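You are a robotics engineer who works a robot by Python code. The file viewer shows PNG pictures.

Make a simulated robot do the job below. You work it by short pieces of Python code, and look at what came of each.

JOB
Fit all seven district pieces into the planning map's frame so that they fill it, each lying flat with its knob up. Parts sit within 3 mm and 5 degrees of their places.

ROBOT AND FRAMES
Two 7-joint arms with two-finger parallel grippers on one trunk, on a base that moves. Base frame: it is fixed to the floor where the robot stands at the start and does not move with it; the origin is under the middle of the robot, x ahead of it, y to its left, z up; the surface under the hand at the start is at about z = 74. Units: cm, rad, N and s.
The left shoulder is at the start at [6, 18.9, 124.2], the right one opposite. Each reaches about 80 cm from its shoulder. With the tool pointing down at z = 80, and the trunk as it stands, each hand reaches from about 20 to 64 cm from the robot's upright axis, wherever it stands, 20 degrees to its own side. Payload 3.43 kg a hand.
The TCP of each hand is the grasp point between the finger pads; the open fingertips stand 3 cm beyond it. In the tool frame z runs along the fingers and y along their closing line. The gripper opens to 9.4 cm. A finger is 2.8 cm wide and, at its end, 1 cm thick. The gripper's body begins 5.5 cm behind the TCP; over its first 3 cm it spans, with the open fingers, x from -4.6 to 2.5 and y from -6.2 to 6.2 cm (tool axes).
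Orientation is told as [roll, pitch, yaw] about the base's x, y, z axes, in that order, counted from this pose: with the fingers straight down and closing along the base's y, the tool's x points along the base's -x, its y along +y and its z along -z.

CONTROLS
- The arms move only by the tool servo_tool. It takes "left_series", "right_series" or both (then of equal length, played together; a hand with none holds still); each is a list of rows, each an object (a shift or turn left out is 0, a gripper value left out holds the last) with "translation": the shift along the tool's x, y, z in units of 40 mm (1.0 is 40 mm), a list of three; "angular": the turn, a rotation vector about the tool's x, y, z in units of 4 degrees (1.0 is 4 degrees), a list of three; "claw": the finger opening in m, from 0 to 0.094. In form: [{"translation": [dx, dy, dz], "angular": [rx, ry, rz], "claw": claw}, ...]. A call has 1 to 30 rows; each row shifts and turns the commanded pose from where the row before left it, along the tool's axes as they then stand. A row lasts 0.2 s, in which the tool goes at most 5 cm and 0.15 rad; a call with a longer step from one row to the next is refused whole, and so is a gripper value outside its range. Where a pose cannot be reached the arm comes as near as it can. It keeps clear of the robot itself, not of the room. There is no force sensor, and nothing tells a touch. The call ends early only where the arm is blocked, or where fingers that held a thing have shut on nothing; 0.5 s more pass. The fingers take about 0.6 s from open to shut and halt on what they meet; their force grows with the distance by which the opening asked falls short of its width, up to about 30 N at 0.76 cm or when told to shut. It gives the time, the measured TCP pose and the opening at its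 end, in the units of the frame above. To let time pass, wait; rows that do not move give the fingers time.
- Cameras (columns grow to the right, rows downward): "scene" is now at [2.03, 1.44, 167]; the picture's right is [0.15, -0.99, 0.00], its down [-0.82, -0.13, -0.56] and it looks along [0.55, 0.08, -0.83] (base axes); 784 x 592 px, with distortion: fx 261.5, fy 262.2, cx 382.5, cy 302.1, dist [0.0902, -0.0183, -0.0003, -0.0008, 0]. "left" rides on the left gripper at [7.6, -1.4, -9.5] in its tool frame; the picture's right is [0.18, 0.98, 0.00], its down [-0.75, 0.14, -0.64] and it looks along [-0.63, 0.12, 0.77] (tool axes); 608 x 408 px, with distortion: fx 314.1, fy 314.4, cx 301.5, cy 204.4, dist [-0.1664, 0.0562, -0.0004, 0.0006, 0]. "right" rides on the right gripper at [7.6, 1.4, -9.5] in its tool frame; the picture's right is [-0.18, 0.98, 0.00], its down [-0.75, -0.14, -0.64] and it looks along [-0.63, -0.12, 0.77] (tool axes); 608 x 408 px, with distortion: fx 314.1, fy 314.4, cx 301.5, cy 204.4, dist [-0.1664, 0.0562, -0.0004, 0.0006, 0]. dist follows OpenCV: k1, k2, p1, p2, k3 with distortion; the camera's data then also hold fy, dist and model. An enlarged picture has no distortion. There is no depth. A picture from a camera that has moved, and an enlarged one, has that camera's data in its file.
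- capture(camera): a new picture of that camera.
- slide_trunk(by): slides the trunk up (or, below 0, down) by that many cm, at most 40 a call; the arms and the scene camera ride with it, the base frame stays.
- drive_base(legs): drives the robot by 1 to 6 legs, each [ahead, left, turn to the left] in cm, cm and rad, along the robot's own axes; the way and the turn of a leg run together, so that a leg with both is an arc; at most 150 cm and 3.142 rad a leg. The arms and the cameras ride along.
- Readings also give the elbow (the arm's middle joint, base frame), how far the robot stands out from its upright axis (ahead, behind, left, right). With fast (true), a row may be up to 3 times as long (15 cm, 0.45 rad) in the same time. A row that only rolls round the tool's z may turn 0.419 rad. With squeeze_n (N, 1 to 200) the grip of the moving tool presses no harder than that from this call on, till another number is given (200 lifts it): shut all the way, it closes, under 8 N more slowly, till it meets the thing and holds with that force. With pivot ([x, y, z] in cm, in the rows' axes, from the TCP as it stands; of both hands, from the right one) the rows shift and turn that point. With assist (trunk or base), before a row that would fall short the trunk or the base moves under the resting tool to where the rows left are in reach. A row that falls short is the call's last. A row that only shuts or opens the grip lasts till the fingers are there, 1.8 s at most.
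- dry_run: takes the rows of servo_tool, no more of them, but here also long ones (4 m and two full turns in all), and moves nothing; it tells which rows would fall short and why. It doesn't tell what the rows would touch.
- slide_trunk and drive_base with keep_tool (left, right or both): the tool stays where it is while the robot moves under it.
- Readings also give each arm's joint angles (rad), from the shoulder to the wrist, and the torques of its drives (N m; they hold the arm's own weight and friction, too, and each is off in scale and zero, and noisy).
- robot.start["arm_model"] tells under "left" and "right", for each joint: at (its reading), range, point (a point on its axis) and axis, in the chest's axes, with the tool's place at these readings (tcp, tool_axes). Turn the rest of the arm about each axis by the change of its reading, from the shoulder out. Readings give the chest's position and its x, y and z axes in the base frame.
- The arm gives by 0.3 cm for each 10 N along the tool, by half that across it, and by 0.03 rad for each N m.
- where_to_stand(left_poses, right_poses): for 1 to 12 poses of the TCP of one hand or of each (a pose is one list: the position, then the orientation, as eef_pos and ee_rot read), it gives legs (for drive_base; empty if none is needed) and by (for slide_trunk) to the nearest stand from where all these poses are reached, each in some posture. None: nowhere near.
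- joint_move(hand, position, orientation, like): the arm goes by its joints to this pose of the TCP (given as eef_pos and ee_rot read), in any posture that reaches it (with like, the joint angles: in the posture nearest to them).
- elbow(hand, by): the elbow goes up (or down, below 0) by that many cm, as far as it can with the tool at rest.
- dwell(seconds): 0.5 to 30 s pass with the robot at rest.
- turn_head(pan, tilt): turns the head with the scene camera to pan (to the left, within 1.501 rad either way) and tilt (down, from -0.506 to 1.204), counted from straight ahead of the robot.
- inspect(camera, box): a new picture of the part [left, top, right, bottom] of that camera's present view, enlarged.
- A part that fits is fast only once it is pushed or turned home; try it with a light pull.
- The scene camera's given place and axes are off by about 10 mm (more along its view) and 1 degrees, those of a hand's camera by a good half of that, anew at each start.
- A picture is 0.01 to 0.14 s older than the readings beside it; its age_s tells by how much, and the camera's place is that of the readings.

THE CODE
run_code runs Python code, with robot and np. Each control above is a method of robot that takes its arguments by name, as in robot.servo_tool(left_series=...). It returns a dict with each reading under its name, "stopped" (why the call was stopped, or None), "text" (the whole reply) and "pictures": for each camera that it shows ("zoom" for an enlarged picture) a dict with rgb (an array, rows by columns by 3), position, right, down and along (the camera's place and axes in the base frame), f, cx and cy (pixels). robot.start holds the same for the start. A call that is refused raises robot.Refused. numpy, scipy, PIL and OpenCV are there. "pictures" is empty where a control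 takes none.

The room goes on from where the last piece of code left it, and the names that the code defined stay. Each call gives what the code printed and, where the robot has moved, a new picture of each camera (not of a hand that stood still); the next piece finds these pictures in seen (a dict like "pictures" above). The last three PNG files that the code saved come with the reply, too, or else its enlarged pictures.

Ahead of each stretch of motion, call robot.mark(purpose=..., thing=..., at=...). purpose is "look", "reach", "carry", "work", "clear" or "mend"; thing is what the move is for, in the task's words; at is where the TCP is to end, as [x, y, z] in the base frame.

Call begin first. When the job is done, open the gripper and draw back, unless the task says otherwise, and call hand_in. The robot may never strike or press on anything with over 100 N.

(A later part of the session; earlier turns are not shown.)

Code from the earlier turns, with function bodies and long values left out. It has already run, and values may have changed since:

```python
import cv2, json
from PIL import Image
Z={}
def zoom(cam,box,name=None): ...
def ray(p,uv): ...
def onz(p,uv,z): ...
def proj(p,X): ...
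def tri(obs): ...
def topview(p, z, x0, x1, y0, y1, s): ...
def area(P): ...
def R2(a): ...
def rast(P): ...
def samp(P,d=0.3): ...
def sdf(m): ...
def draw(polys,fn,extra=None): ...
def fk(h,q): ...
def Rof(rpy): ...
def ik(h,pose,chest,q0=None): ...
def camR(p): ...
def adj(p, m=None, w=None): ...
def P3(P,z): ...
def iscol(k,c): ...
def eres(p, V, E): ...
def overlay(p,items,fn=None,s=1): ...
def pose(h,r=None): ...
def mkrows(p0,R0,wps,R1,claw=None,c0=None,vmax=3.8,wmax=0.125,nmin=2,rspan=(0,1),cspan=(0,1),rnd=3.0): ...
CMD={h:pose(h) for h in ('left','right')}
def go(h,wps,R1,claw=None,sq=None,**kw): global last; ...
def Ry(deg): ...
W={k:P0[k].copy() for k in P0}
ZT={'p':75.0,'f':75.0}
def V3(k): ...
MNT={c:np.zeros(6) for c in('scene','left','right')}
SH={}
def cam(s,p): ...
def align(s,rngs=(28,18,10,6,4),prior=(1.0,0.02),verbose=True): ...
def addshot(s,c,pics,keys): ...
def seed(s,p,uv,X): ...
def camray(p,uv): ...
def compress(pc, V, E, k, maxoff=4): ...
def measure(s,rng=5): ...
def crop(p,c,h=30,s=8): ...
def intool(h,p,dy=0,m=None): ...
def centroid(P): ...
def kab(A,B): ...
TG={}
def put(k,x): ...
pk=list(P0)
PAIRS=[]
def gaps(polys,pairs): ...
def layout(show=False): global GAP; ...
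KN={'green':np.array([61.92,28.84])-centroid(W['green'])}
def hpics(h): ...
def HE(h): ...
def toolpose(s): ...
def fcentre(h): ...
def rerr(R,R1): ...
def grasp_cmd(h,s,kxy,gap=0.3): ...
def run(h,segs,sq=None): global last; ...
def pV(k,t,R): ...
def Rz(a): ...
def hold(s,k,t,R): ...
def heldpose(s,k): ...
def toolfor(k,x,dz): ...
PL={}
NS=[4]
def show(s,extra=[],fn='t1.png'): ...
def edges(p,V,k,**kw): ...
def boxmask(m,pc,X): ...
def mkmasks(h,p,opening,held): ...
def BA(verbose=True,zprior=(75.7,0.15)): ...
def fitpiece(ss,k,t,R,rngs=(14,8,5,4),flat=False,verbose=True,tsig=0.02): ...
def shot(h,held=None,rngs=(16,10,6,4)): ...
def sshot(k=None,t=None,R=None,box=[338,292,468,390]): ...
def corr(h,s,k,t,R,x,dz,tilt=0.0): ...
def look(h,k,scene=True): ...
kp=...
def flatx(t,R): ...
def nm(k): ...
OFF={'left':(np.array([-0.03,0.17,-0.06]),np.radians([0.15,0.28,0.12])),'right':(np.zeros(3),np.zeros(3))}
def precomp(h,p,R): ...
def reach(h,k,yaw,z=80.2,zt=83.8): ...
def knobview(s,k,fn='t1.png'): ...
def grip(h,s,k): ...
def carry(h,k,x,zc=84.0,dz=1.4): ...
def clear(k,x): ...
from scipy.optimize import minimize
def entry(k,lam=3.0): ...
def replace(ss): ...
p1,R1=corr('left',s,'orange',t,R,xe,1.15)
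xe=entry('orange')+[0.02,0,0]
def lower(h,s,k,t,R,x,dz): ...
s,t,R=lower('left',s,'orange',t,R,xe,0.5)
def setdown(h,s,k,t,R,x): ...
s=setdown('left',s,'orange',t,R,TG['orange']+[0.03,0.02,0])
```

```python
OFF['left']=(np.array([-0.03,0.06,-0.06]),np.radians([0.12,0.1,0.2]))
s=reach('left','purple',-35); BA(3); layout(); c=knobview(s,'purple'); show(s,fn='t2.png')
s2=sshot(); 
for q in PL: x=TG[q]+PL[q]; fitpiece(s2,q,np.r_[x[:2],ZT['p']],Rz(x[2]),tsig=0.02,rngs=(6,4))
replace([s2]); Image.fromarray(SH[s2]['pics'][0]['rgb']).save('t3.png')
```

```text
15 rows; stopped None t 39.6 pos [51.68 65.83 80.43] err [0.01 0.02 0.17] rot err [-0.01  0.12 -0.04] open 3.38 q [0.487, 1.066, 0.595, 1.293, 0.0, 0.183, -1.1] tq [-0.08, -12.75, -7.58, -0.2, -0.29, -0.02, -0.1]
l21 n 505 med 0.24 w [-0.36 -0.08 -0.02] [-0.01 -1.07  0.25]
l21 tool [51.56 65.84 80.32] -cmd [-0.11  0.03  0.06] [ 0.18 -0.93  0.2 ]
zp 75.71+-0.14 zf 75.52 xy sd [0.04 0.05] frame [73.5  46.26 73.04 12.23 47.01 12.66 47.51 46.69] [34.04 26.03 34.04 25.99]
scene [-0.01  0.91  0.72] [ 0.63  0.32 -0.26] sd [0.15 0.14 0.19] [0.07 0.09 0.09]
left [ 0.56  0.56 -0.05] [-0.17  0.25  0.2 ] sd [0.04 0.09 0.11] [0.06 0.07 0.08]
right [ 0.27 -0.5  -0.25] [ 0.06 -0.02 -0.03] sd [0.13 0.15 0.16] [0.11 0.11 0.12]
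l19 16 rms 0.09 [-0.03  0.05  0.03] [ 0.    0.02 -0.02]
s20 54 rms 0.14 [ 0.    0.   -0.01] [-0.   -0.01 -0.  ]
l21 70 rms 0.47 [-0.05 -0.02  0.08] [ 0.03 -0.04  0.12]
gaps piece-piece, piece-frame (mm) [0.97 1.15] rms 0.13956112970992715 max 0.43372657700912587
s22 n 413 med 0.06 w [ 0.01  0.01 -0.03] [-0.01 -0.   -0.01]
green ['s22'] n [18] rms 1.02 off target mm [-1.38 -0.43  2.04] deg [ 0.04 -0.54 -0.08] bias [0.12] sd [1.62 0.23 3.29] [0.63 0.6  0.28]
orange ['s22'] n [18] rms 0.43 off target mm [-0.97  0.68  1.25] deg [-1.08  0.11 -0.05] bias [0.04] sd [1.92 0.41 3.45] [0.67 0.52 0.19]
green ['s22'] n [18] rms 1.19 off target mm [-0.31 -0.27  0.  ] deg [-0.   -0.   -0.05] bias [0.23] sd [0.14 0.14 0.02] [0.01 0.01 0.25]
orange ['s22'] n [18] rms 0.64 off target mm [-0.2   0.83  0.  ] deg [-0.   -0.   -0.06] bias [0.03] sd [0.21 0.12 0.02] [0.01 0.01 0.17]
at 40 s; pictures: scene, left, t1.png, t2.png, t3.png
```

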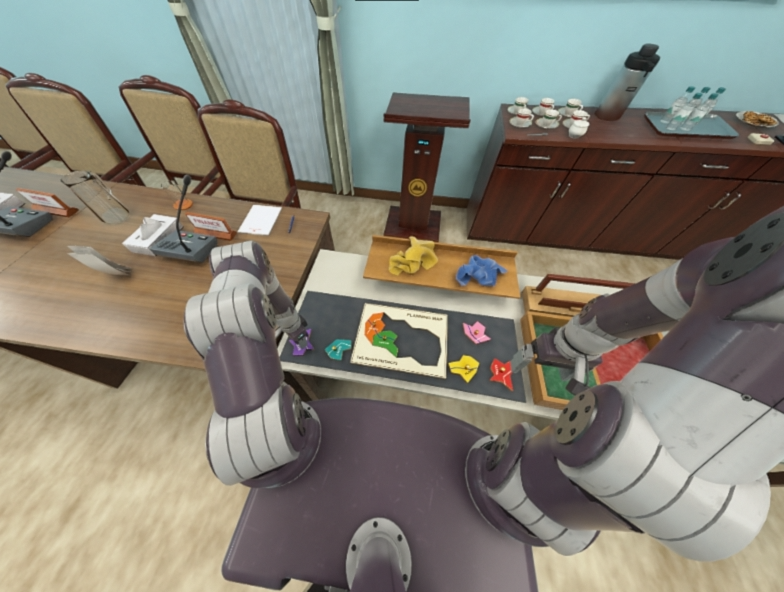

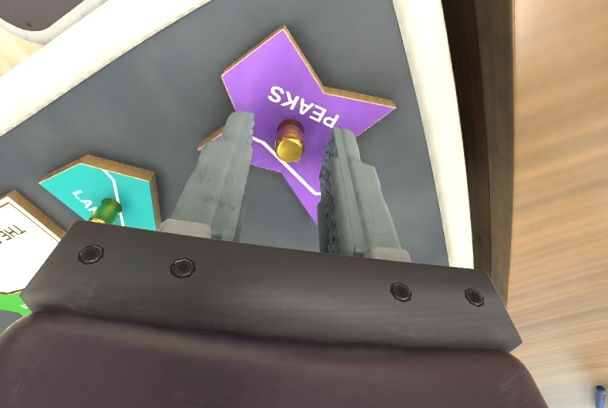

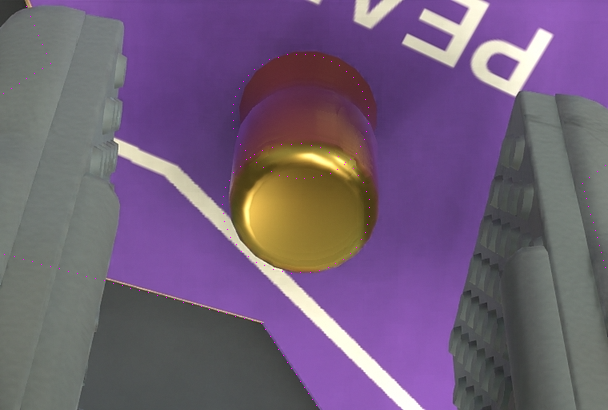

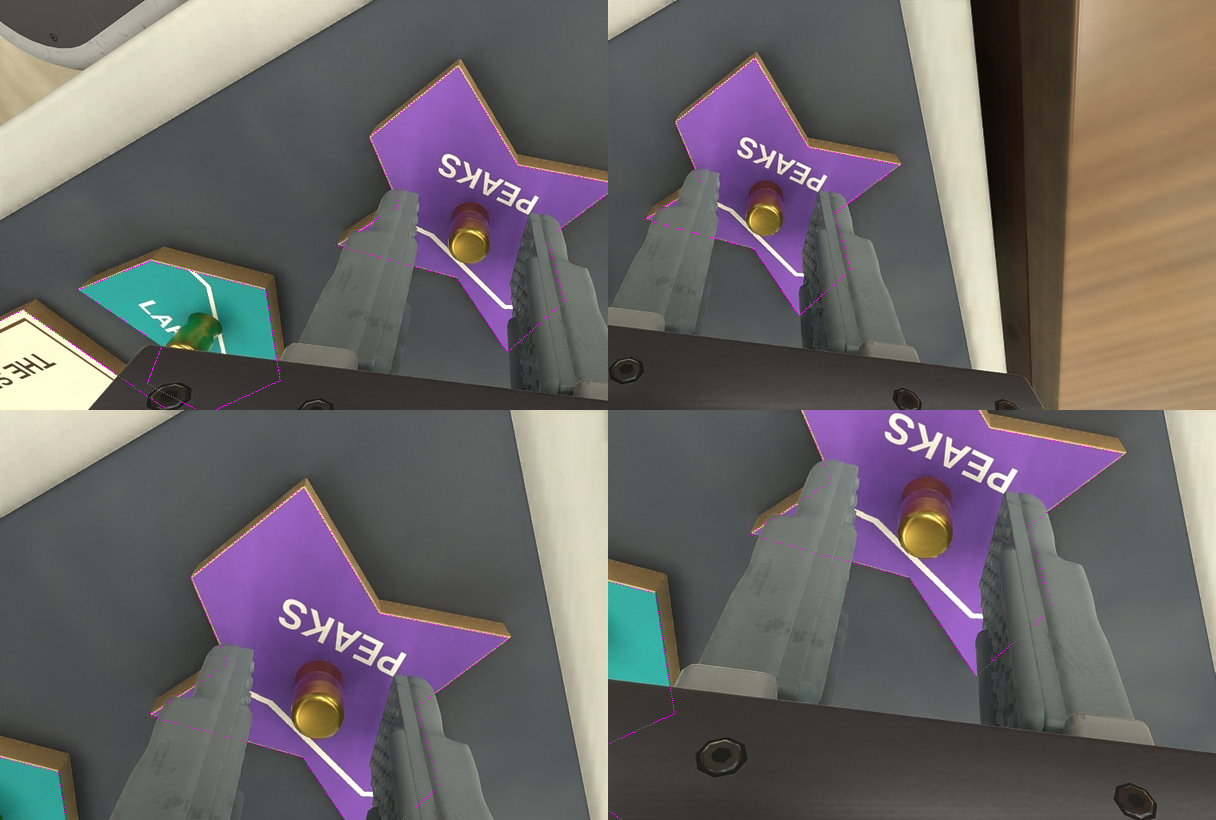

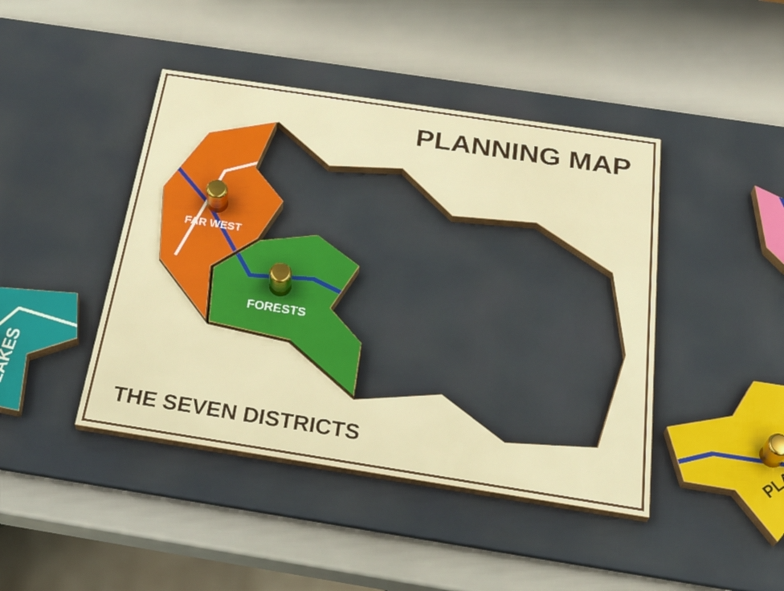

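```python
import time
def prof(c,V,i,a=0.25,b=0.45,rg=8):
    A,B=V[i],V[(i+1)%len(V)]; X=A+(B-A)*np.linspace(a,b,30)[:,None]; uv=proj(c,X); tg=uv[-1]-uv[0]; tg/=np.linalg.norm(tg); n=np.array([tg[1],-tg[0]])
    e=(B-A)/np.linalg.norm(B-A); o3=np.array([-e[1],e[0],0]); sc_=(proj(c,X[0]+o3*.1)[0]-uv[0])@n; n*=np.sign(sc_)
    ss=np.arange(-rg,rg+1); g=(uv[:,None]+n*ss[None,:,None]).astype(np.float32)
    print('edge',i,'px/mm',abs(sc_).round(1)); print(cv2.remap(c['rgb'].astype(np.float32),g[...,0],g[...,1],cv2.INTER_LINEAR).mean(0).T.round().astype(int))
t_=time.time(); p=zoom('left',[215,15,335,95]); print(time.time()-t_, p['f'])
prof(cam(s,p),V3('purple'),4); prof(cam(s,p),V3('purple'),5); prof(c,V3('purple'),1,0.05,0.3)
prof(cam(s,SH[s]['pics'][2]),V3('purple'),4); prof(cam(s,SH[s]['pics'][2]),V3('purple'),1,.05,.3); prof(cam(s,SH[s]['pics'][2]),V3('purple'),7,.1,.4); prof(cam(s,SH[s]['pics'][2]),V3('purple'),0,.3,.8)
Image.fromarray(cv2.resize(p['rgb'],None,fx=2,fy=2,interpolation=cv2.INTER_CUBIC)).save('t1.png')
p=zoom('left',[310,70,410,137]);Image.fromarray(cv2.resize(p['rgb'],None,fx=2,fy=2,interpolation=cv2.INTER_CUBIC)).save('t2.png')
```

```text
0.8521406650543213 1402.4
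edge 4 px/mm 11.4
[[144 144 144 141 162 217 218 200 173 144 125 118 114 112 111 110 108]
 [ 92  92  93  92 115 173 177 161 138 114  99  95  93  92  91  91  90]
 [180 180 178 162 149 158 130 106  87  71  64  64  65  64  64  64  63]]
edge 5 px/mm 10.8
[[136 136 136 136 136 136 137 136 139 192 227 223 210 187 168 154 147]
 [ 87  87  86  87  87  87  87  87  92 148 184 183 171 152 136 124 119]
 [172 172 172 172 172 172 171 164 143 152 147 127 113  98  87  81  79]]
edge 1 px/mm 7.4
[[131 131 131 131 129 148 181 130  80  72  72  72  72  72  73  73  73]
 [ 85  86  86  86  85 108 150 112  74  71  74  74  75  75  75  75  76]
 [168 168 168 166 153 147 155 100  64  67  72  73  73  73  73  73  74]]
edge 4 px/mm 4.5
[[150 151 150 150 150 149 153 210 205 134 119 117 117 103  69  61  62]
 [ 97  97  97  97  97  97 103 165 167 105  95  96  98  90  62  60  62]
 [188 189 188 188 188 179 157 172 138  67  62  67  73  71  52  56  60]]
edge 1 px/mm 2.6
[[120 120 121 121 122 122 123 139 106  70  69  69  69  70  71  71  72]
 [ 79  79  79  80  80  80  84 109  90  65  70  71  71  72  73  73  74]
 [156 156 157 157 158 156 147 146 102  66  69  70  70  71  72  73  73]]
edge 7 px/mm 3.2
[[130 130 130 130 130 131 129 150 138  82  76  76  76  77  77  78  78]
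 [ 84  84  84  84  84  85  85 114 116  74  76  78  78  79  79  80  80]
 [167 167 167 167 167 165 152 152 125  71  73  76  77  77  78  79  79]]
edge 0 px/mm 2.7
[[132 130 130 127 125 124 121 114  81  57  55  54  54  55  54  54  55]
 [ 84  83  83  81  80  79  80  80  61  50  55  56  56  57  56  56  57]
 [169 166 166 162 159 158 154 142  99  64  57  55  55  56  56  55  56]]
at 40 s; pictures: t1.png, t2.png
```

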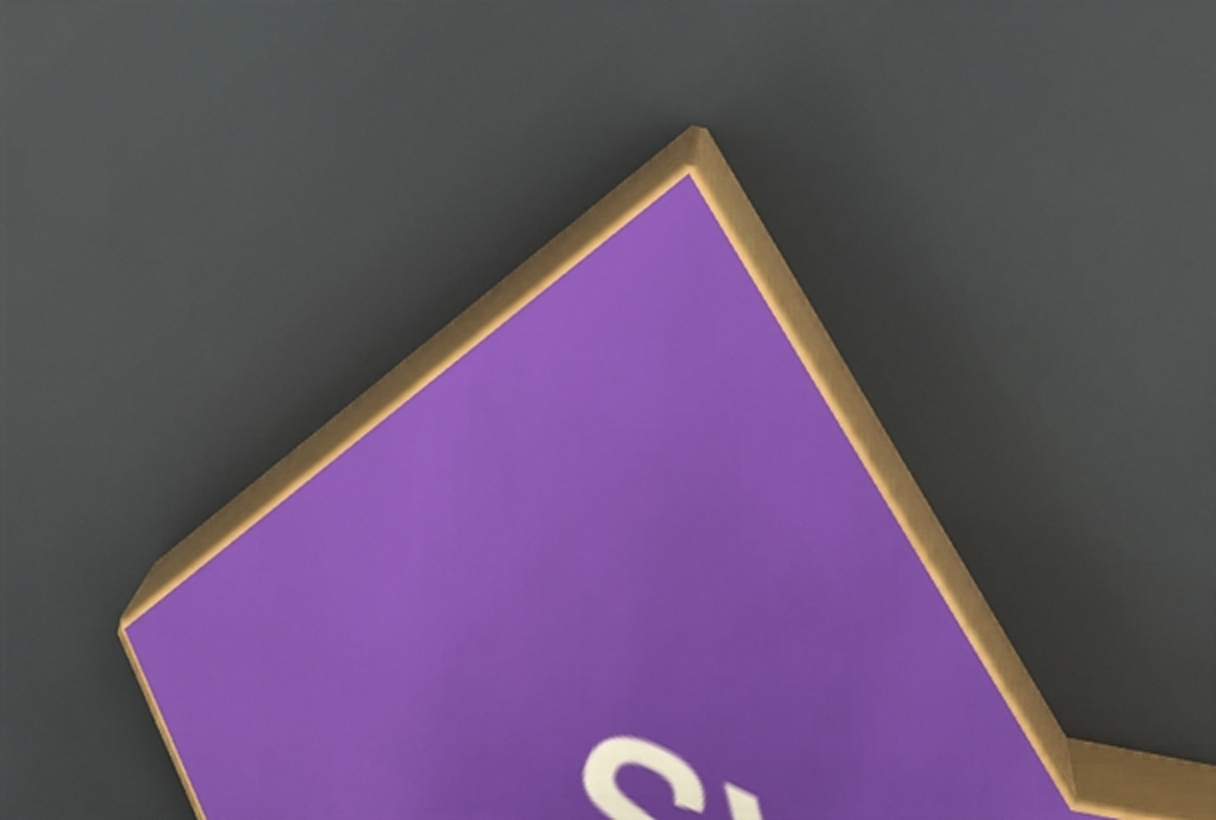

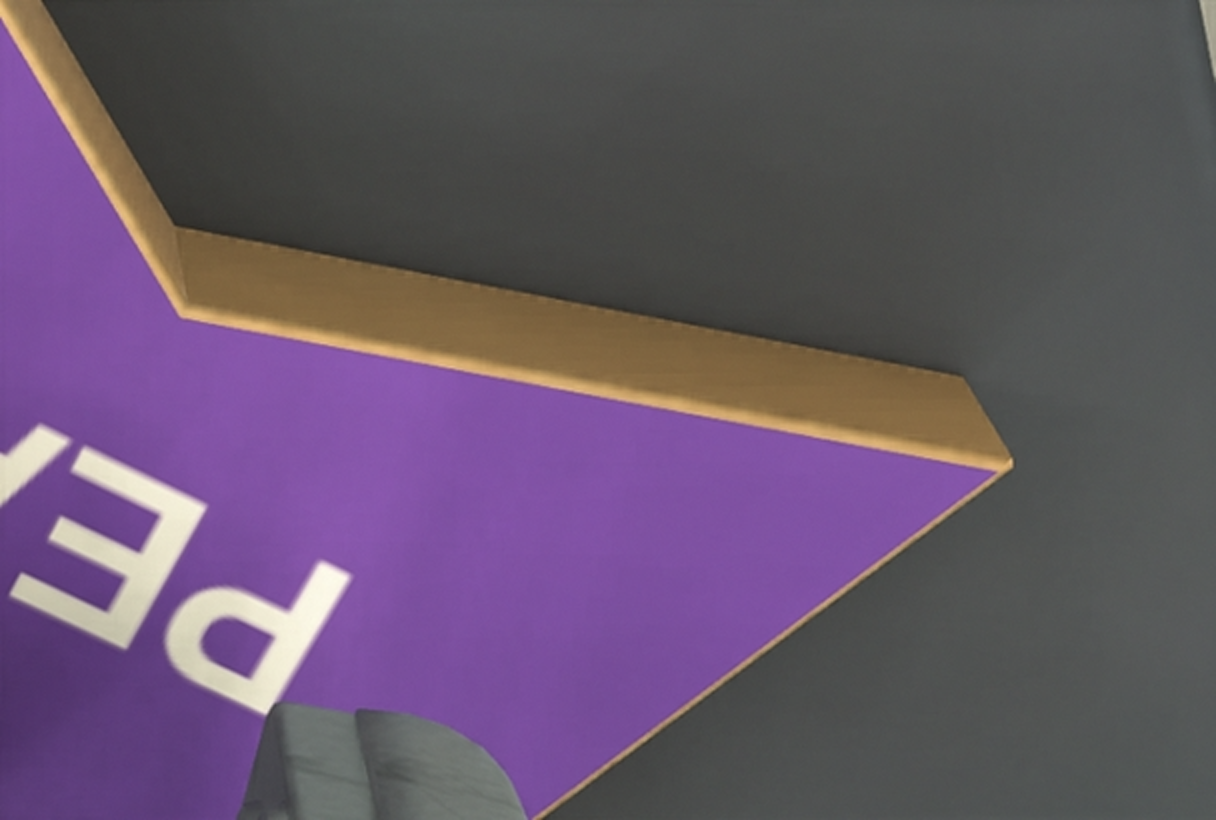

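```python
import copy
BK=copy.deepcopy((W,ZT,MNT,TG,PL,{s_:(SH[s_]['w'],SH[s_]['obs']) for s_ in SH}))
RIM=np.array([215.,175,115])
def _edges(p,V,k,rng=8,step=4,margin=0.25):
    img=p['rgb'].astype(np.float32); Hh,W_=img.shape[:2]
    out=[]; ss=np.arange(-rng-6,rng+5.01,0.5)
    for i in range(len(V)):
        a,b=V[i],V[(i+1)%len(V)]; Ln=np.linalg.norm(b-a)
        ts=np.linspace(margin/Ln,1-margin/Ln,400); X=a+(b-a)*ts[:,None]
        cz=(X-p['position'])@p['along']; ok=(cz>3)&(cz/np.linalg.norm(X-p['position'],axis=1)>0.55)
        if ok.sum()<2: continue
        X=X[ok]; uv=proj(p,X)
        ok=(uv[:,0]>rng+7)&(uv[:,0]<W_-rng-8)&(uv[:,1]>rng+7)&(uv[:,1]<Hh-rng-8)
        if ok.sum()<2: continue
        X=X[ok];uv=uv[ok]; cl=np.r_[0,np.cumsum(np.linalg.norm(np.diff(uv,axis=0),axis=1))]
        idx=np.unique(np.searchsorted(cl,np.arange(0,cl[-1],step)))
        if len(idx)==0: continue
        X=X[idx];uv=uv[idx]
        e=(b-a)/Ln; tg=proj(p,X+e*0.05)-uv; tg/=np.linalg.norm(tg,axis=1,keepdims=True)
        o3=np.array([e[1],-e[0],0])*np.sign(area(V[:,:2]))*(-1 if k=='H' else 1)
        n=np.c_[tg[:,1],-tg[:,0]]; n*=np.sign(np.sum(n*(proj(p,X+o3*0.05)-uv),1))[:,None]
        pr=0
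        for o in (-1,0,1):
            g=(uv[:,None]+n[:,None]*ss[None,:,None]+tg[:,None]*o).astype(np.float32)
            pr=pr+cv2.remap(img,g[...,0],g[...,1],cv2.INTER_LINEAR)/3
        M=iscol(k,pr.reshape(-1,3)).reshape(pr.shape[:2])
        for j in range(len(uv)):
            m=M[j]
            c=[q for q in np.where(m[:-1]&~m[1:])[0] if 10<=q<len(ss)-8 and m[q-9:q].all() and m[q+1:q+8].sum()<=1]
            if not c: continue
            q=min(c,key=lambda q:abs(ss[q]))
            cin=pr[j,q-10:q-5].mean(0); co=pr[j,q+5:q+9].mean(0); dv=co-cin; u=dv
            if k not in('H','F'):
                g=RIM-co; u=dv-g*(g@dv)/(g@g+15**2)
            if np.linalg.norm(u)<30: continue
            f=(pr[j,q-6:q+6]-cin)@u/(dv@u)
            w=np.where((f[:-1]<.5)&(f[1:]>=.5))[0]
            if len(w)==0: continue
            w=w[0]; s=ss[q-6+w]+0.5*(0.5-f[w])/(f[w+1]-f[w])
            out.append((i,*(uv[j]+n[j]*s)))
    return np.array(out).reshape(-1,3)
for s_ in SH:
    measure(s_)
    if s_[0]=='s' and s_ not in('s0','s1'): SH[s_]['skip']=True
SH['l0']['obs']=[o for o in SH['l0']['obs'] if o[0] not in('H','F')]
SH['l0']['skip']=True
BA(); layout(True)
for ss_ in(['l9'],['l13'],['l19'],['s22']):
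    x=TG['green']; fitpiece(ss_,'green',np.r_[x[:2],ZT['p']],Rz(x[2]),flat=True,rngs=(6,4))
for ss_ in(['l19'],['s22']):
    x=TG['orange']; fitpiece(ss_,'orange',np.r_[x[:2],ZT['p']],Rz(x[2]),flat=True,rngs=(8,6,4))
```

```text
zp 75.71+-0.14 zf 75.50 xy sd [0.05 0.05] frame [73.5  46.27 73.   12.21 47.   12.66 47.5  46.69] [34.06 26.   34.03 26.  ]
scene [-0.05  0.88  0.67] [ 0.6   0.35 -0.25] sd [0.18 0.17 0.22] [0.1  0.12 0.13]
left [ 0.57  0.58 -0.03] [-0.09  0.21  0.22] sd [0.04 0.09 0.11] [0.06 0.07 0.08]
right [ 0.26 -0.48 -0.26] [ 0.1  -0.04 -0.03] sd [0.13 0.15 0.17] [0.11 0.12 0.12]
s0 240 rms 0.19 [-0.06 -0.02  0.04] [-0.01  0.01 -0.01]
s1 250 rms 0.2 [-0.01  0.   -0.04] [-0.   -0.02  0.  ]
r0 136 rms 0.18 [-0.03 -0.06 -0.08] [-0.07  0.02  0.04]
r1 134 rms 0.16 [-0.02  0.03  0.04] [ 0.07 -0.02 -0.01]
l1 36 rms 0.19 [-0.03  0.05  0.07] [-0.04 -0.05  0.04]
l2 96 rms 0.38 [ 0.04  0.03 -0.05] [-0.05  0.06 -0.02]
l3 98 rms 0.18 [ 0.13  0.08 -0.02] [ 0.04 -0.01 -0.01]
l4 32 rms 0.22 [-0.06  0.01 -0.06] [-0.01 -0.01  0.04]
l5 16 rms 0.15 [-0.02 -0.01 -0.01] [-0.01  0.04  0.  ]
l7 12 rms 0.15 [-0.01  0.02 -0.04] [0.02 0.02 0.01]
l9 10 rms 0.19 [ 0.06 -0.02  0.01] [ 0.01 -0.01 -0.03]
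l11 66 rms 0.23 [ 0.05 -0.03  0.08] [-0.03 -0.01  0.07]
l12 20 rms 0.24 [-0.06 -0.    0.04] [ 0.01  0.03 -0.01]
l13 40 rms 0.17 [ 0.06 -0.04 -0.06] [ 0.04 -0.04 -0.02]
l15 22 rms 3.78 [ 0.03 -0.03 -0.02] [ 0.01 -0.02 -0.08]
l17 16 rms 0.12 [-0.08 -0.09  0.01] [-0.01  0.01 -0.05]
l19 16 rms 0.08 [-0.04  0.05  0.03] [ 0.01  0.02 -0.  ]
l21 70 rms 0.27 [-0.03 -0.03  0.04] [-0.02 -0.03  0.08]
gaps piece-piece, piece-frame (mm) [1.64 1.35] rms 0.1716964701221977 max 0.5332669279296766
('purple', 7, 'orange', 2) [1.62 1.7 ]
('purple', 8, 'orange', 1) [1.65 1.57]
('purple', 9, 'orange', 0) [1.58 1.39]
('purple', 5, 'green', 3) [1.46 1.53]
('purple', 6, 'green', 2) [1.67 1.68]
('purple', 2, 'red', 2) [1.34 1.62]
('purple', 3, 'red', 1) [1.6  1.52]
('purple', 4, 'red', 0) [1.59 1.59]
('purple', 0, 'H', 14) [1.27 1.37]
('purple', 1, 'H', 13) [1.37 1.08]
('teal', 5, 'red', 6) [1.58 1.66]
('teal', 6, 'red', 5) [1.62 1.68]
('teal', 2, 'pink', 4) [1.54 1.62]
('teal', 3, 'pink', 3) [1.81 1.67]
('teal', 4, 'pink', 2) [1.59 1.53]
('teal', 0, 'H', 10) [1.17 1.23]
('teal', 1, 'H', 9) [1.63 1.49]
('orange', 3, 'green', 1) [1.85 1.74]
('orange', 4, 'green', 0) [1.6  1.51]
('orange', 5, 'H', 2) [1.41 1.28]
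('orange', 6, 'H', 1) [1.45 1.32]
('orange', 7, 'H', 0) [1.02 0.82]
('orange', 8, 'H', 15) [1.75 1.64]
('green', 4, 'yellow', 8) [1.66 1.63]
('green', 5, 'yellow', 7) [1.85 1.83]
('green', 6, 'yellow', 6) [1.71 1.6 ]
('green', 7, 'H', 4) [1.47 1.37]
('green', 8, 'H', 3) [1.54 1.37]
('yellow', 0, 'red', 9) [1.62 1.6 ]
('yellow', 1, 'red', 8) [1.67 1.65]
('yellow', 2, 'red', 7) [1.82 1.8 ]
('yellow', 3, 'pink', 1) [1.75 1.59]
('yellow', 4, 'pink', 0) [1.93 1.63]
('yellow', 5, 'H', 5) [1.33 1.14]
('red', 3, 'H', 12) [1.17 1.22]
('red', 4, 'H', 11) [1.87 1.75]
('pink', 5, 'H', 8) [1.14 1.28]
('pink', 6, 'H', 7) [1.41 1.71]
('pink', 7, 'H', 6) [1.14 1.25]
purple [65.19 33.95] 50.18276940533052
teal [60.63 18.61] -84.33630657913395
orange [63.53 40.77] -119.76440764383297
green [57.65 35.16] 103.53489236919934
yellow [56.14 27.23] -41.82816631288976
red [62.82 26.4 ] 90.03540421890591
pink [54.11 19.32] 50.0234251474631
green ['l9'] n [50] rms 0.23 off target mm [-0.3  -0.11  0.  ] deg [-0.   -0.   -0.22] bias [0.03] sd [0.07 0.08 0.02] [0.01 0.01 0.12]
green ['l13'] n [26] rms 0.17 off target mm [-0.09 -0.41  0.  ] deg [-0.    0.   -0.31] bias [0.04] sd [0.08 0.12 0.02] [0.01 0.01 0.13]
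green ['l19'] n [20] rms 0.23 off target mm [-0.1  -0.47 -0.  ] deg [ 0.    0.   -0.35] bias [0.] sd [0.08 0.09 0.02] [0.01 0.01 0.11]
green ['s22'] n [16] rms 0.11 off target mm [-0.14 -0.28  0.  ] deg [ 0.   -0.   -0.21] bias [0.03] sd [0.13 0.13 0.02] [0.01 0.01 0.21]
orange ['l19'] n [46] rms 0.28 off target mm [0.55 0.66 0.  ] deg [ 0.    0.   -0.21] bias [0.08] sd [0.11 0.07 0.02] [0.01 0.01 0.12]
orange ['s22'] n [14] rms 0.54 off target mm [ 0.19  0.37 -0.  ] deg [-0.    0.   -0.23] bias [-0.19] sd [0.21 0.18 0.02] [0.01 0.01 0.17]
at 40 s; pictures: none, as the robot has not moved
```

```python
def clear(k,x):
    polys={q:put(q,TG[q]+PL[q]) for q in PL}; polys[k]=put(k,x); polys['H']=W['H'][::-1]
    nom={q:put(q,TG[q]) for q in pk}; nom['H']=polys['H']
    prs=[p for p in PAIRS if k in(p[0],p[2]) and p[0] in polys and p[2] in polys]
    return gaps(polys,prs)-gaps(nom,prs)+0.09
def wrap(a): return (a+np.pi)%(2*np.pi)-np.pi
for k in pk: TG[k][2]=wrap(TG[k][2])
_ss=sshot
def sshot(*a,**kw):
    s=_ss(*a,**kw); SH[s]['skip']=True; return s
replace(['l19','s22'])
for k,(im,uv) in kp.items(): KN[k]=onz(cam('s1',Z[im]),uv,ZT['p']+1.95)[0][:2]-centroid(W[k])
c=knobview(s,'purple'); kk=onz(c,(304,213),ZT['p']+1.8)[0][:2]-centroid(W['purple']); print(KN['purple'],kk,fcentre('left')); KN['purple']=kk
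grip('left',s,'purple')
OFF['left']=(np.array([-0.02,0.0,-0.05]),np.radians([0.12,0.15,0.2]))
s,t,R=carry('left','purple',entry('purple'))
replace([s,'s%d'%NS[0]]); show(s,[pV('purple',t,R)]); Image.fromarray(SH['s%d'%NS[0]]['pics'][0]['rgb']).save('t2.png')
```

```text
green ['l19', 's22'] n [20 16] rms 0.27 off target mm [-0.11 -0.42  0.  ] deg [-0.    0.   -0.31] bias [-0.01  0.02] sd [0.07 0.07 0.02] [0.01 0.01 0.1 ]
orange ['l19', 's22'] n [46 14] rms 0.55 off target mm [ 0.47  0.6  -0.  ] deg [ 0.    0.   -0.25] bias [ 0.07 -0.08] sd [0.1  0.06 0.02] [0.01 0.01 0.1 ]
[-0.61 -0.2 ] [-0.5  -0.18] [0.   0.05 3.  ]
3 rows; stopped None t 41.5 pos [51.78 65.89 79.05] err [0.04 0.05 0.04] rot err [ 0.02  0.28 -0.04] open 1.3 q [0.487, 1.117, 0.586, 1.251, -0.005, 0.187, -1.093] tq [0.35, -12.99, -7.53, -0.27, -0.28, 0.06, -0.1]
l23 n 99 med 0.11 w [ 0.08  0.03 -0.04] [ 0.01 -0.01  0.02]
l23 tool [51.82 65.87 78.88] -cmd [ 0.08  0.03 -0.13] [0.11 0.31 0.08]
purple ['l23'] n [62] rms 0.12 off target mm [-128.19  321.19   -0.44] deg [  0.08   0.03 -50.09] bias [-0.01] sd [0.25 0.16 0.53] [0.26 0.42 0.16]
purple ['l23'] n [62] rms 0.16 off target mm [-128.4  321.3   -0. ] deg [  0.     0.   -50.13] bias [-0.09] sd [0.07 0.07 0.02] [0.01 0.01 0.1 ]
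moved by grip mm [ 0.48 -0.39 -0.  ] [0.   0.   0.05]
in tool [-0.32  0.49  3.17] [ 0.06 -0.21 35.17]
entry [-0.02 -0.13] 0.06 min clear 0.7619988042235909
19 rows; stopped None t 45.7 pos [65.17 33.53 80.55] err [0.14 0.13 0.22] rot err [-0.1  -0.11 -0.14] open 1.3 q [-0.3, 1.41, 0.258, 0.888, 0.009, 0.579, 0.552] tq [0.26, -14.63, -9.79, -2.01, -0.22, 0.16, -0.19]
l24 n 256 med 0.06 w [ 0.03 -0.01  0.08] [ 0.05  0.08 -0.04]
l24 tool [65.07 33.43 80.31] -cmd [ 0.04  0.04 -0.02] [-0.1   0.06 -0.13]
purple ['l24'] n [62] rms 0.17 off target mm [ 1.07  0.21 13.58] deg [-0.21 -0.08 -0.17] bias [-0.03] sd [0.27 0.12 0.53] [0.2  0.19 0.12]
s25 n 375 med 0.08 w [ 0.03  0.01 -0.06] [ 0.01 -0.01 -0.02]
purple ['l24', 's25'] n [62 10] rms 0.25 off target mm [ 0.93  0.12 13.87] deg [-0.19 -0.11 -0.19] bias [-0.08 -0.02] sd [0.27 0.11 0.53] [0.2  0.18 0.12]
slip mm [-0.22 -0.02  0.43] [-0.03 -0.03 -0.08]
green ['l24', 's25'] n [24 12] rms 0.3 off target mm [-0.12 -0.1   0.  ] deg [ 0.    0.   -0.17] bias [-0.03  0.03] sd [0.09 0.07 0.02] [0.01 0.01 0.16]
orange ['l24', 's25'] n [20  4] rms 0.53 off target mm [0.41 0.59 0.  ] deg [-0.    0.   -0.55] bias [-0.02  0.07] sd [0.19 0.18 0.02] [0.01 0.01 0.23]
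at 46 s; pictures: scene, left, t1.png, t2.png
```

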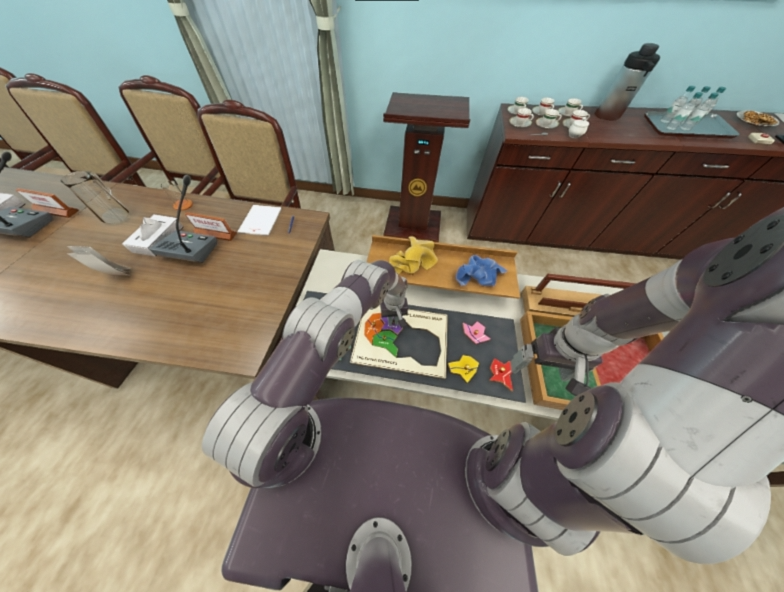

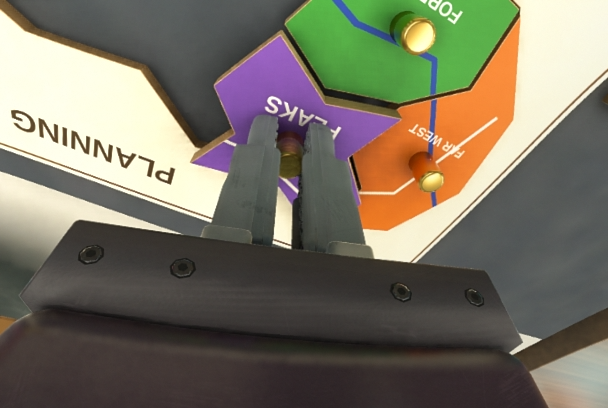

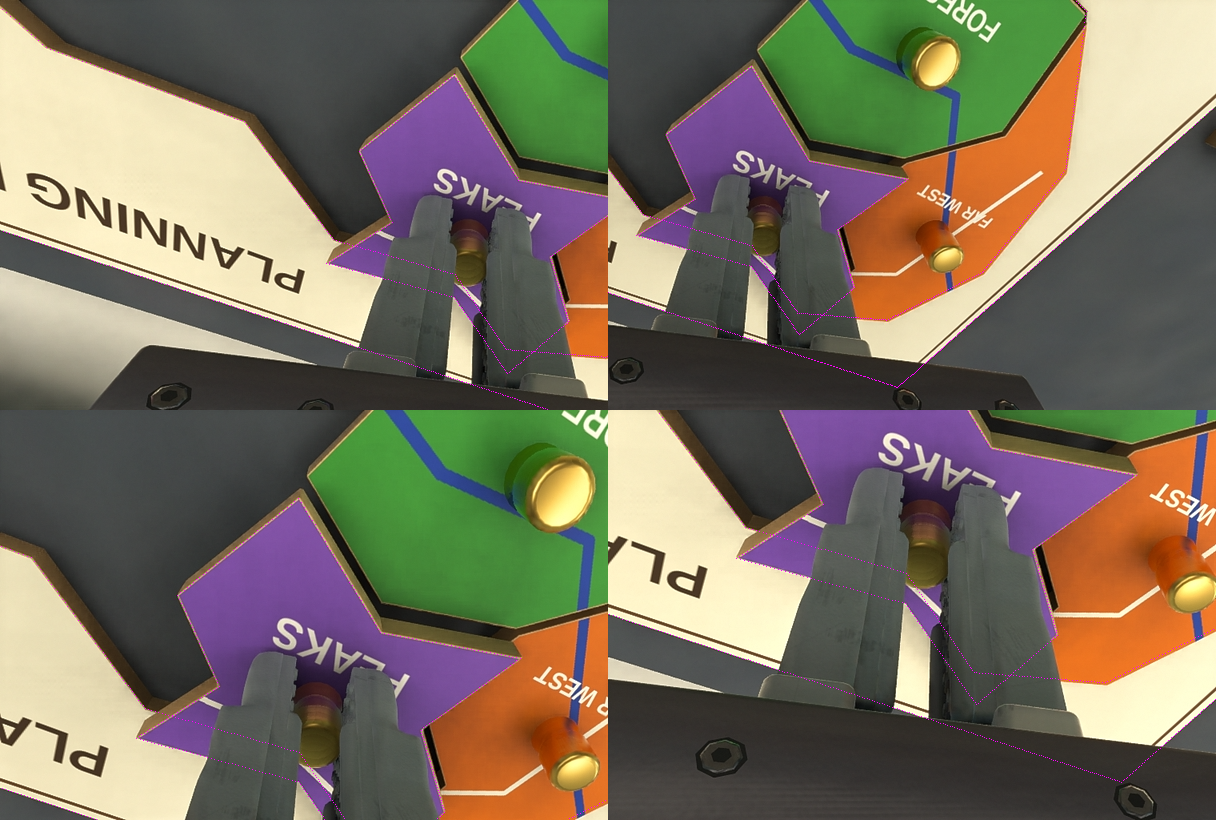

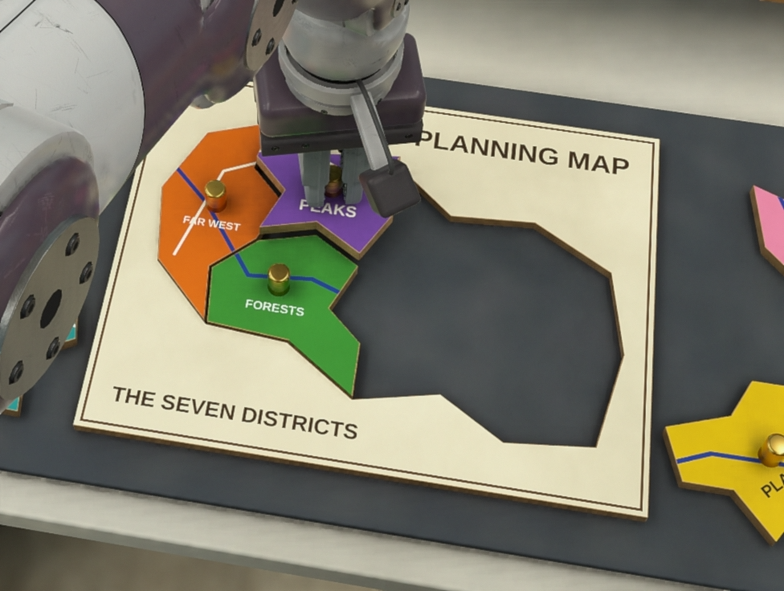

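```python
replace([s,'l19','s22'])
s,t,R=lower('left',s,'purple',t,R,entry('purple'),0.5)
```

```text
green ['l24', 'l19', 's22'] n [24 20 16] rms 0.5 off target mm [-0.12 -0.24  0.01] deg [ 0.   -0.   -0.18] bias [-0.04 -0.05  0.02] sd [0.06 0.06 0.02] [0.01 0.01 0.09]
orange ['l24', 'l19', 's22'] n [20 46 14] rms 0.62 off target mm [0.44 0.61 0.  ] deg [-0.    0.   -0.35] bias [-0.04  0.07 -0.07] sd [0.09 0.06 0.02] [0.01 0.01 0.09]
entry [-0.03 -0.1 ] 0.03 min clear 0.8529928495455699
5 rows; stopped None t 46.9 pos [64.92 33.31 79.5 ] err [-0.01 -0.06  0.05] rot err [-0.01 -0.02  0.09] open 1.3 q [-0.3, 1.442, 0.251, 0.866, 0.009, 0.579, 0.562] tq [0.23, -15.18, -9.45, -1.71, -0.22, -0.02, -0.17]
l26 n 231 med 0.06 w [ 0.08 -0.08  0.07] [ 0.01  0.   -0.05]
l26 tool [64.94 33.45 79.42] -cmd [ 0.01  0.07 -0.03] [-0.03  0.12  0.16]
purple ['l26'] n [62] rms 0.17 off target mm [-0.36  0.41  4.64] deg [-0.14 -0.03  0.33] bias [-0.03] sd [0.27 0.12 0.53] [0.2  0.19 0.12]
s27 n 360 med 0.09 w [ 0.03  0.   -0.06] [ 0.01 -0.01 -0.03]
purple ['l26', 's27'] n [62 10] rms 0.22 off target mm [-0.46  0.35  4.87] deg [-0.12 -0.05  0.31] bias [-0.07  0.01] sd [0.26 0.11 0.51] [0.2  0.18 0.12]
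slip mm [-0.24 -0.01  0.47] [-0.02 -0.03 -0.08]
clear [1.79 1.43 0.56 0.2  1.13 0.69 0.63 0.33 0.75 0.43 1.81 1.55 1.31 1.05]
at 47 s; pictures: scene, left, t2.png, t1.png
```

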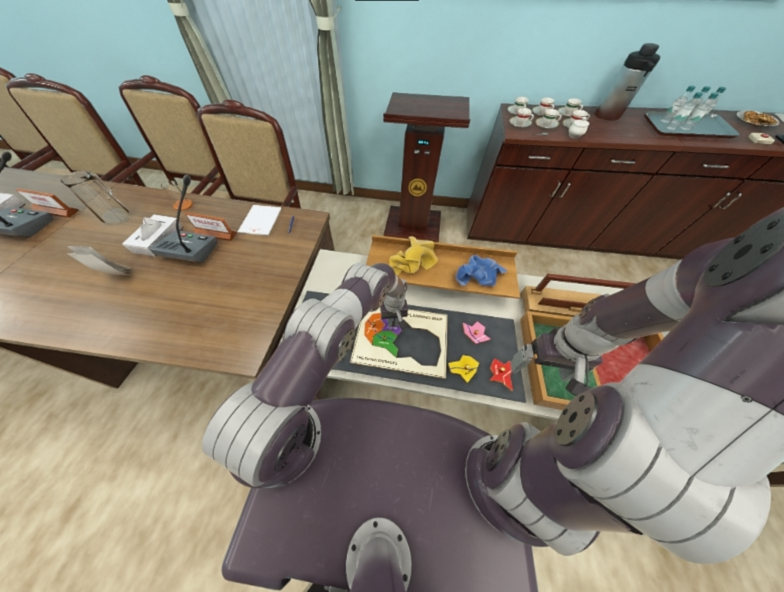

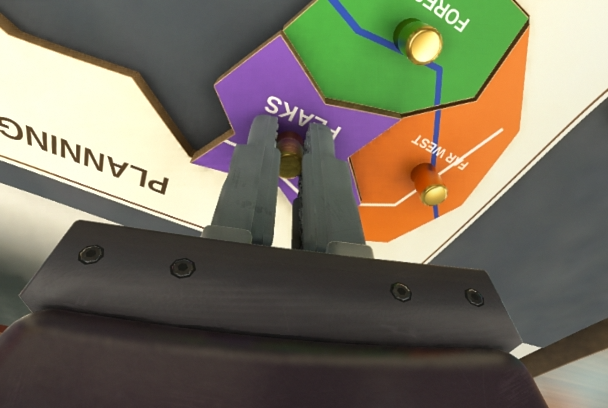

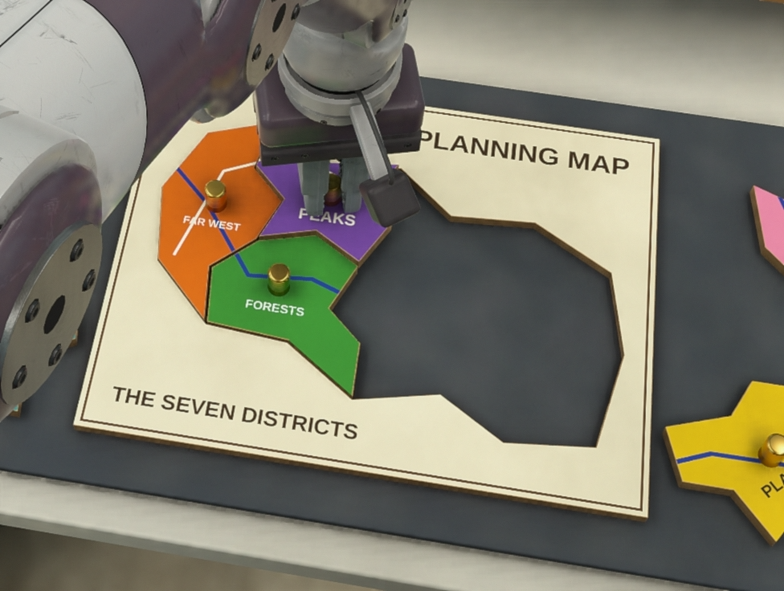

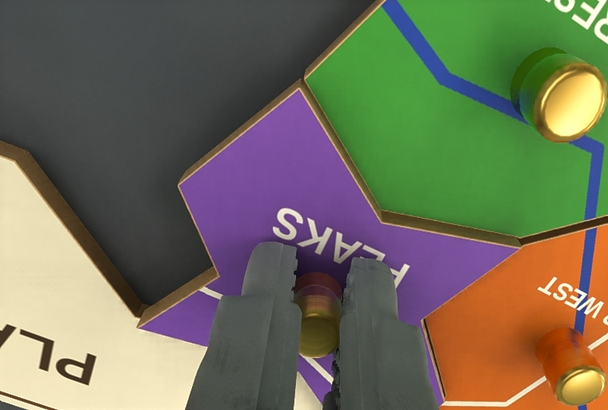

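```python
s=setdown('left',s,'purple',t,R,TG['purple']+[0.025,0.04,0]); print({k:(v[:2]*10,np.degrees(v[2]).round(2)) for k,v in PL.items()})
p0,R0=CMD['left']; a=np.r_[centroid(W['teal'])+KN['teal'],79]; b=np.r_[TG['teal'][:2]+R2(TG['teal'][2])@KN['teal'],78.9]
rows=mkrows(p0,R0,[p0+[0,0,5],a+[0,0,5],a],Ry(35),vmax=8,wmax=.3)+mkrows(a,Ry(35),[a+[0,0,5],b+[0,0,5],b],Ry(35-84.3),vmax=8,wmax=.3)
print(robot.dry_run(left_series=rows)['text'])
```

```text
4 rows; stopped None t 48.0 pos [64.97 33.39 79.11] err [-0.03  0.01  0.17] rot err [ 0.06  0.17 -0.05] open 3.38 q [-0.3, 1.466, 0.243, 0.845, 0.009, 0.588, 0.553] tq [0.09, -14.95, -9.28, -1.78, -0.21, 0.01, -0.15]
l28 n 220 med 0.06 w [-0.05  0.    0.04] [ 0.08  0.09 -0.04]
l28 tool [65.01 33.41 78.93] -cmd [ 0.    0.03 -0.01] [-0.    0.19 -0.08]
purple ['l28'] n [54] rms 0.31 off target mm [ 0.14 -0.1  -0.5 ] deg [ 0.05 -0.49 -0.16] bias [0.08] sd [0.31 0.13 0.62] [0.41 0.3  0.18]
s29 n 366 med 0.09 w [ 0.03  0.   -0.05] [ 0.01 -0.01 -0.03]
purple ['l28', 's29'] n [52 12] rms 0.36 off target mm [ 0.02 -0.1  -0.25] deg [ 0.15 -0.62 -0.04] bias [0.03 0.04] sd [0.28 0.12 0.55] [0.4  0.28 0.18]
green ['l28', 's29'] n [14 12] rms 0.24 off target mm [-0.08 -0.07  0.  ] deg [0. 0. 0.] bias [0.02 0.01] sd [0.12 0.08 0.02] [0.01 0.01 0.17]
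orange ['l28', 's29'] n [16  6] rms 0.53 off target mm [0.35 0.64 0.  ] deg [-0.    0.   -0.49] bias [-0.09  0.06] sd [0.23 0.18 0.02] [0.01 0.01 0.24]
purple ['l28', 's29'] n [50 12] rms 0.47 off target mm [-0.13 -0.21 -0.  ] deg [-0.   -0.   -0.11] bias [0.02 0.08] sd [0.06 0.1  0.02] [0.01 0.01 0.13]
{'green': (array([-0.08, -0.07]), np.float64(0.0)), 'orange': (array([0.35, 0.64]), np.float64(-0.49)), 'purple': (array([-0.13, -0.21]), np.float64(-0.11))}
every row is in reach
at 48 s; pictures: scene, left, t2.png, t1.png
```

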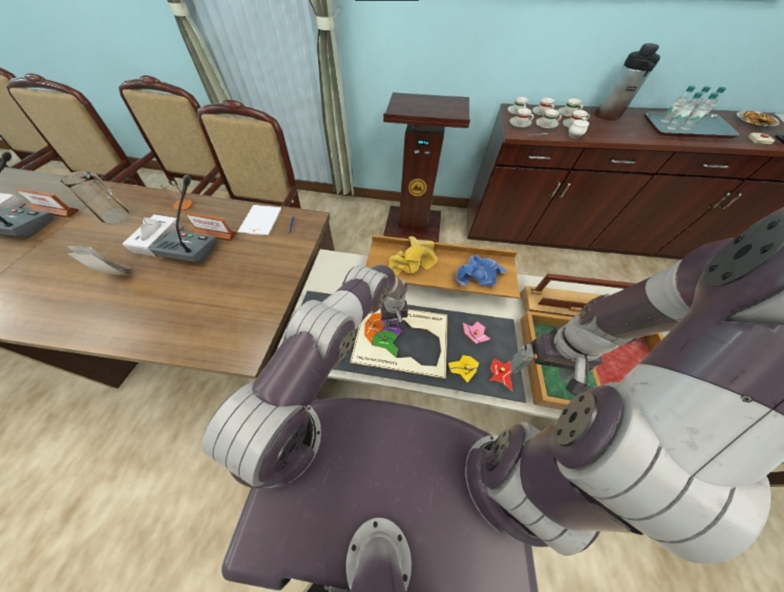

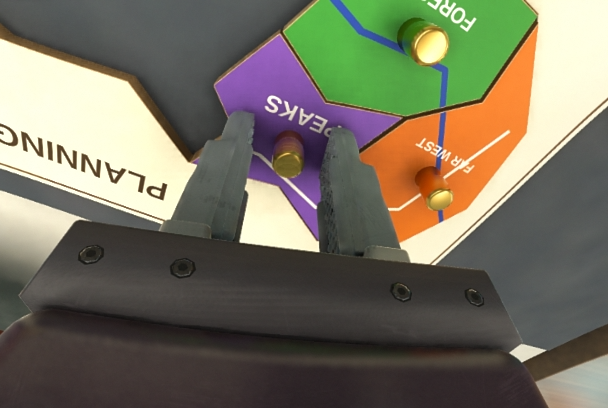

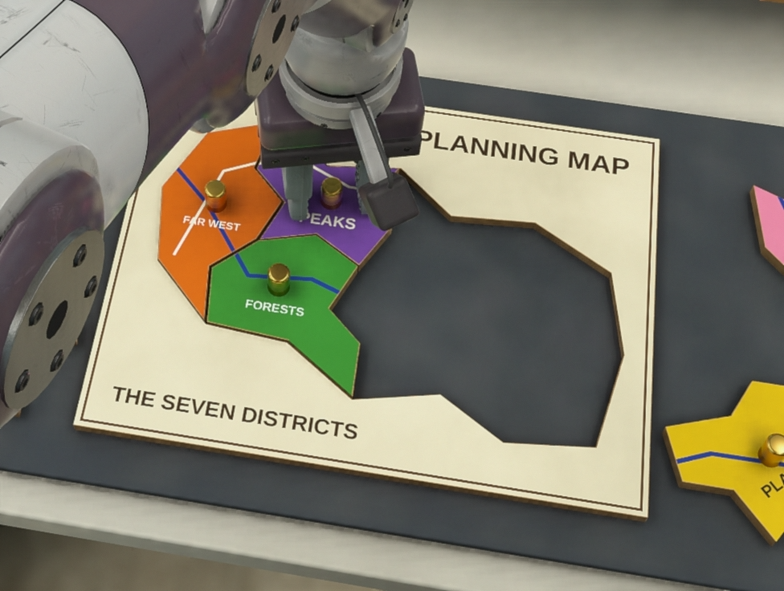

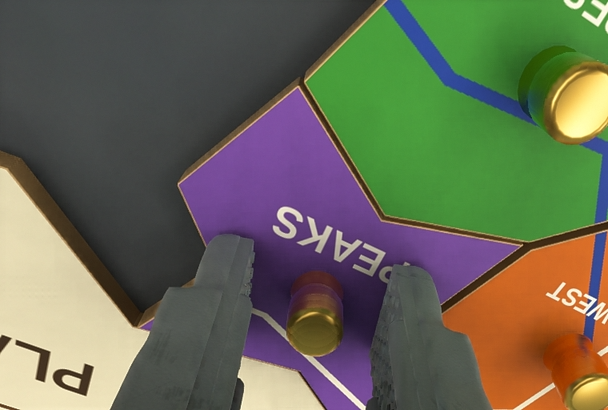

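```python
OFF['left']=(np.array([0.0,0.08,-0.06]),np.radians([0.08,0.2,0.1]))
s=reach('left','teal',30); BA(2); layout(); c=knobview(s,'teal'); show(s,fn='t2.png')
s2=sshot(); replace([s2,'l28','l19']); Image.fromarray(SH[s2]['pics'][0]['rgb']).save('t3.png')
```

```text
13 rows; stopped None t 51.0 pos [51.25 53.33 80.39] err [-0.11  0.16  0.13] rot err [0.03 0.17 0.07] open 3.38 q [0.155, 1.005, 0.654, 1.447, 0.03, 0.033, 0.342] tq [0.01, -11.92, -7.02, 0.54, -0.26, -0.04, -0.08]
l30 n 609 med 0.15 w [-0.26  0.05 -0.11] [ 0.04 -0.64  0.08]
l30 tool [51.24 53.32 80.18] -cmd [-0.12  0.16 -0.08] [ 0.01 -0.56  0.26]
zp 75.71+-0.14 zf 75.50 xy sd [0.04 0.04] frame [73.5  46.28 73.03 12.24 47.03 12.68 47.52 46.67] [34.05 26.01 33.99 25.98]
scene [-0.03  0.83  0.73] [ 0.58  0.33 -0.27] sd [0.17 0.16 0.2 ] [0.1  0.12 0.12]
left [ 0.57  0.58 -0.03] [-0.1   0.23  0.2 ] sd [0.04 0.09 0.11] [0.05 0.07 0.07]
right [ 0.28 -0.46 -0.22] [ 0.11 -0.02 -0.05] sd [0.12 0.15 0.16] [0.11 0.11 0.11]
l28 16 rms 0.14 [-0.05  0.02  0.03] [ 0.05  0.05 -0.03]
l30 64 rms 0.25 [-0.11  0.05  0.  ] [-0.03 -0.04  0.02]
gaps piece-piece, piece-frame (mm) [1.66 1.34] rms 0.17224801842052592 max 0.5325698375695841
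s31 n 387 med 0.1 w [ 0.02  0.01 -0.08] [-0.   -0.02 -0.02]
green ['s31', 'l28', 'l19'] n [16 14 20] rms 0.79 off target mm [-0.03 -0.26  0.01] deg [ 0.   -0.   -0.15] bias [ 0.1  -0.04 -0.04] sd [0.07 0.06 0.02] [0.01 0.01 0.1 ]
orange ['s31', 'l28', 'l19'] n [16 16 46] rms 1.14 off target mm [0.49 0.47 0.  ] deg [-0.    0.   -0.53] bias [ 0.13 -0.04  0.1 ] sd [0.1  0.07 0.02] [0.01 0.01 0.11]
purple ['s31', 'l28', 'l19'] n [20 54] rms 0.49 off target mm [-0.22 -0.19  0.  ] deg [-0.   -0.   -0.03] bias [0.1 0.  0. ] sd [0.06 0.07 0.02] [0.01 0.01 0.1 ]
at 51 s; pictures: scene, left, t1.png, t2.png, t3.png
```

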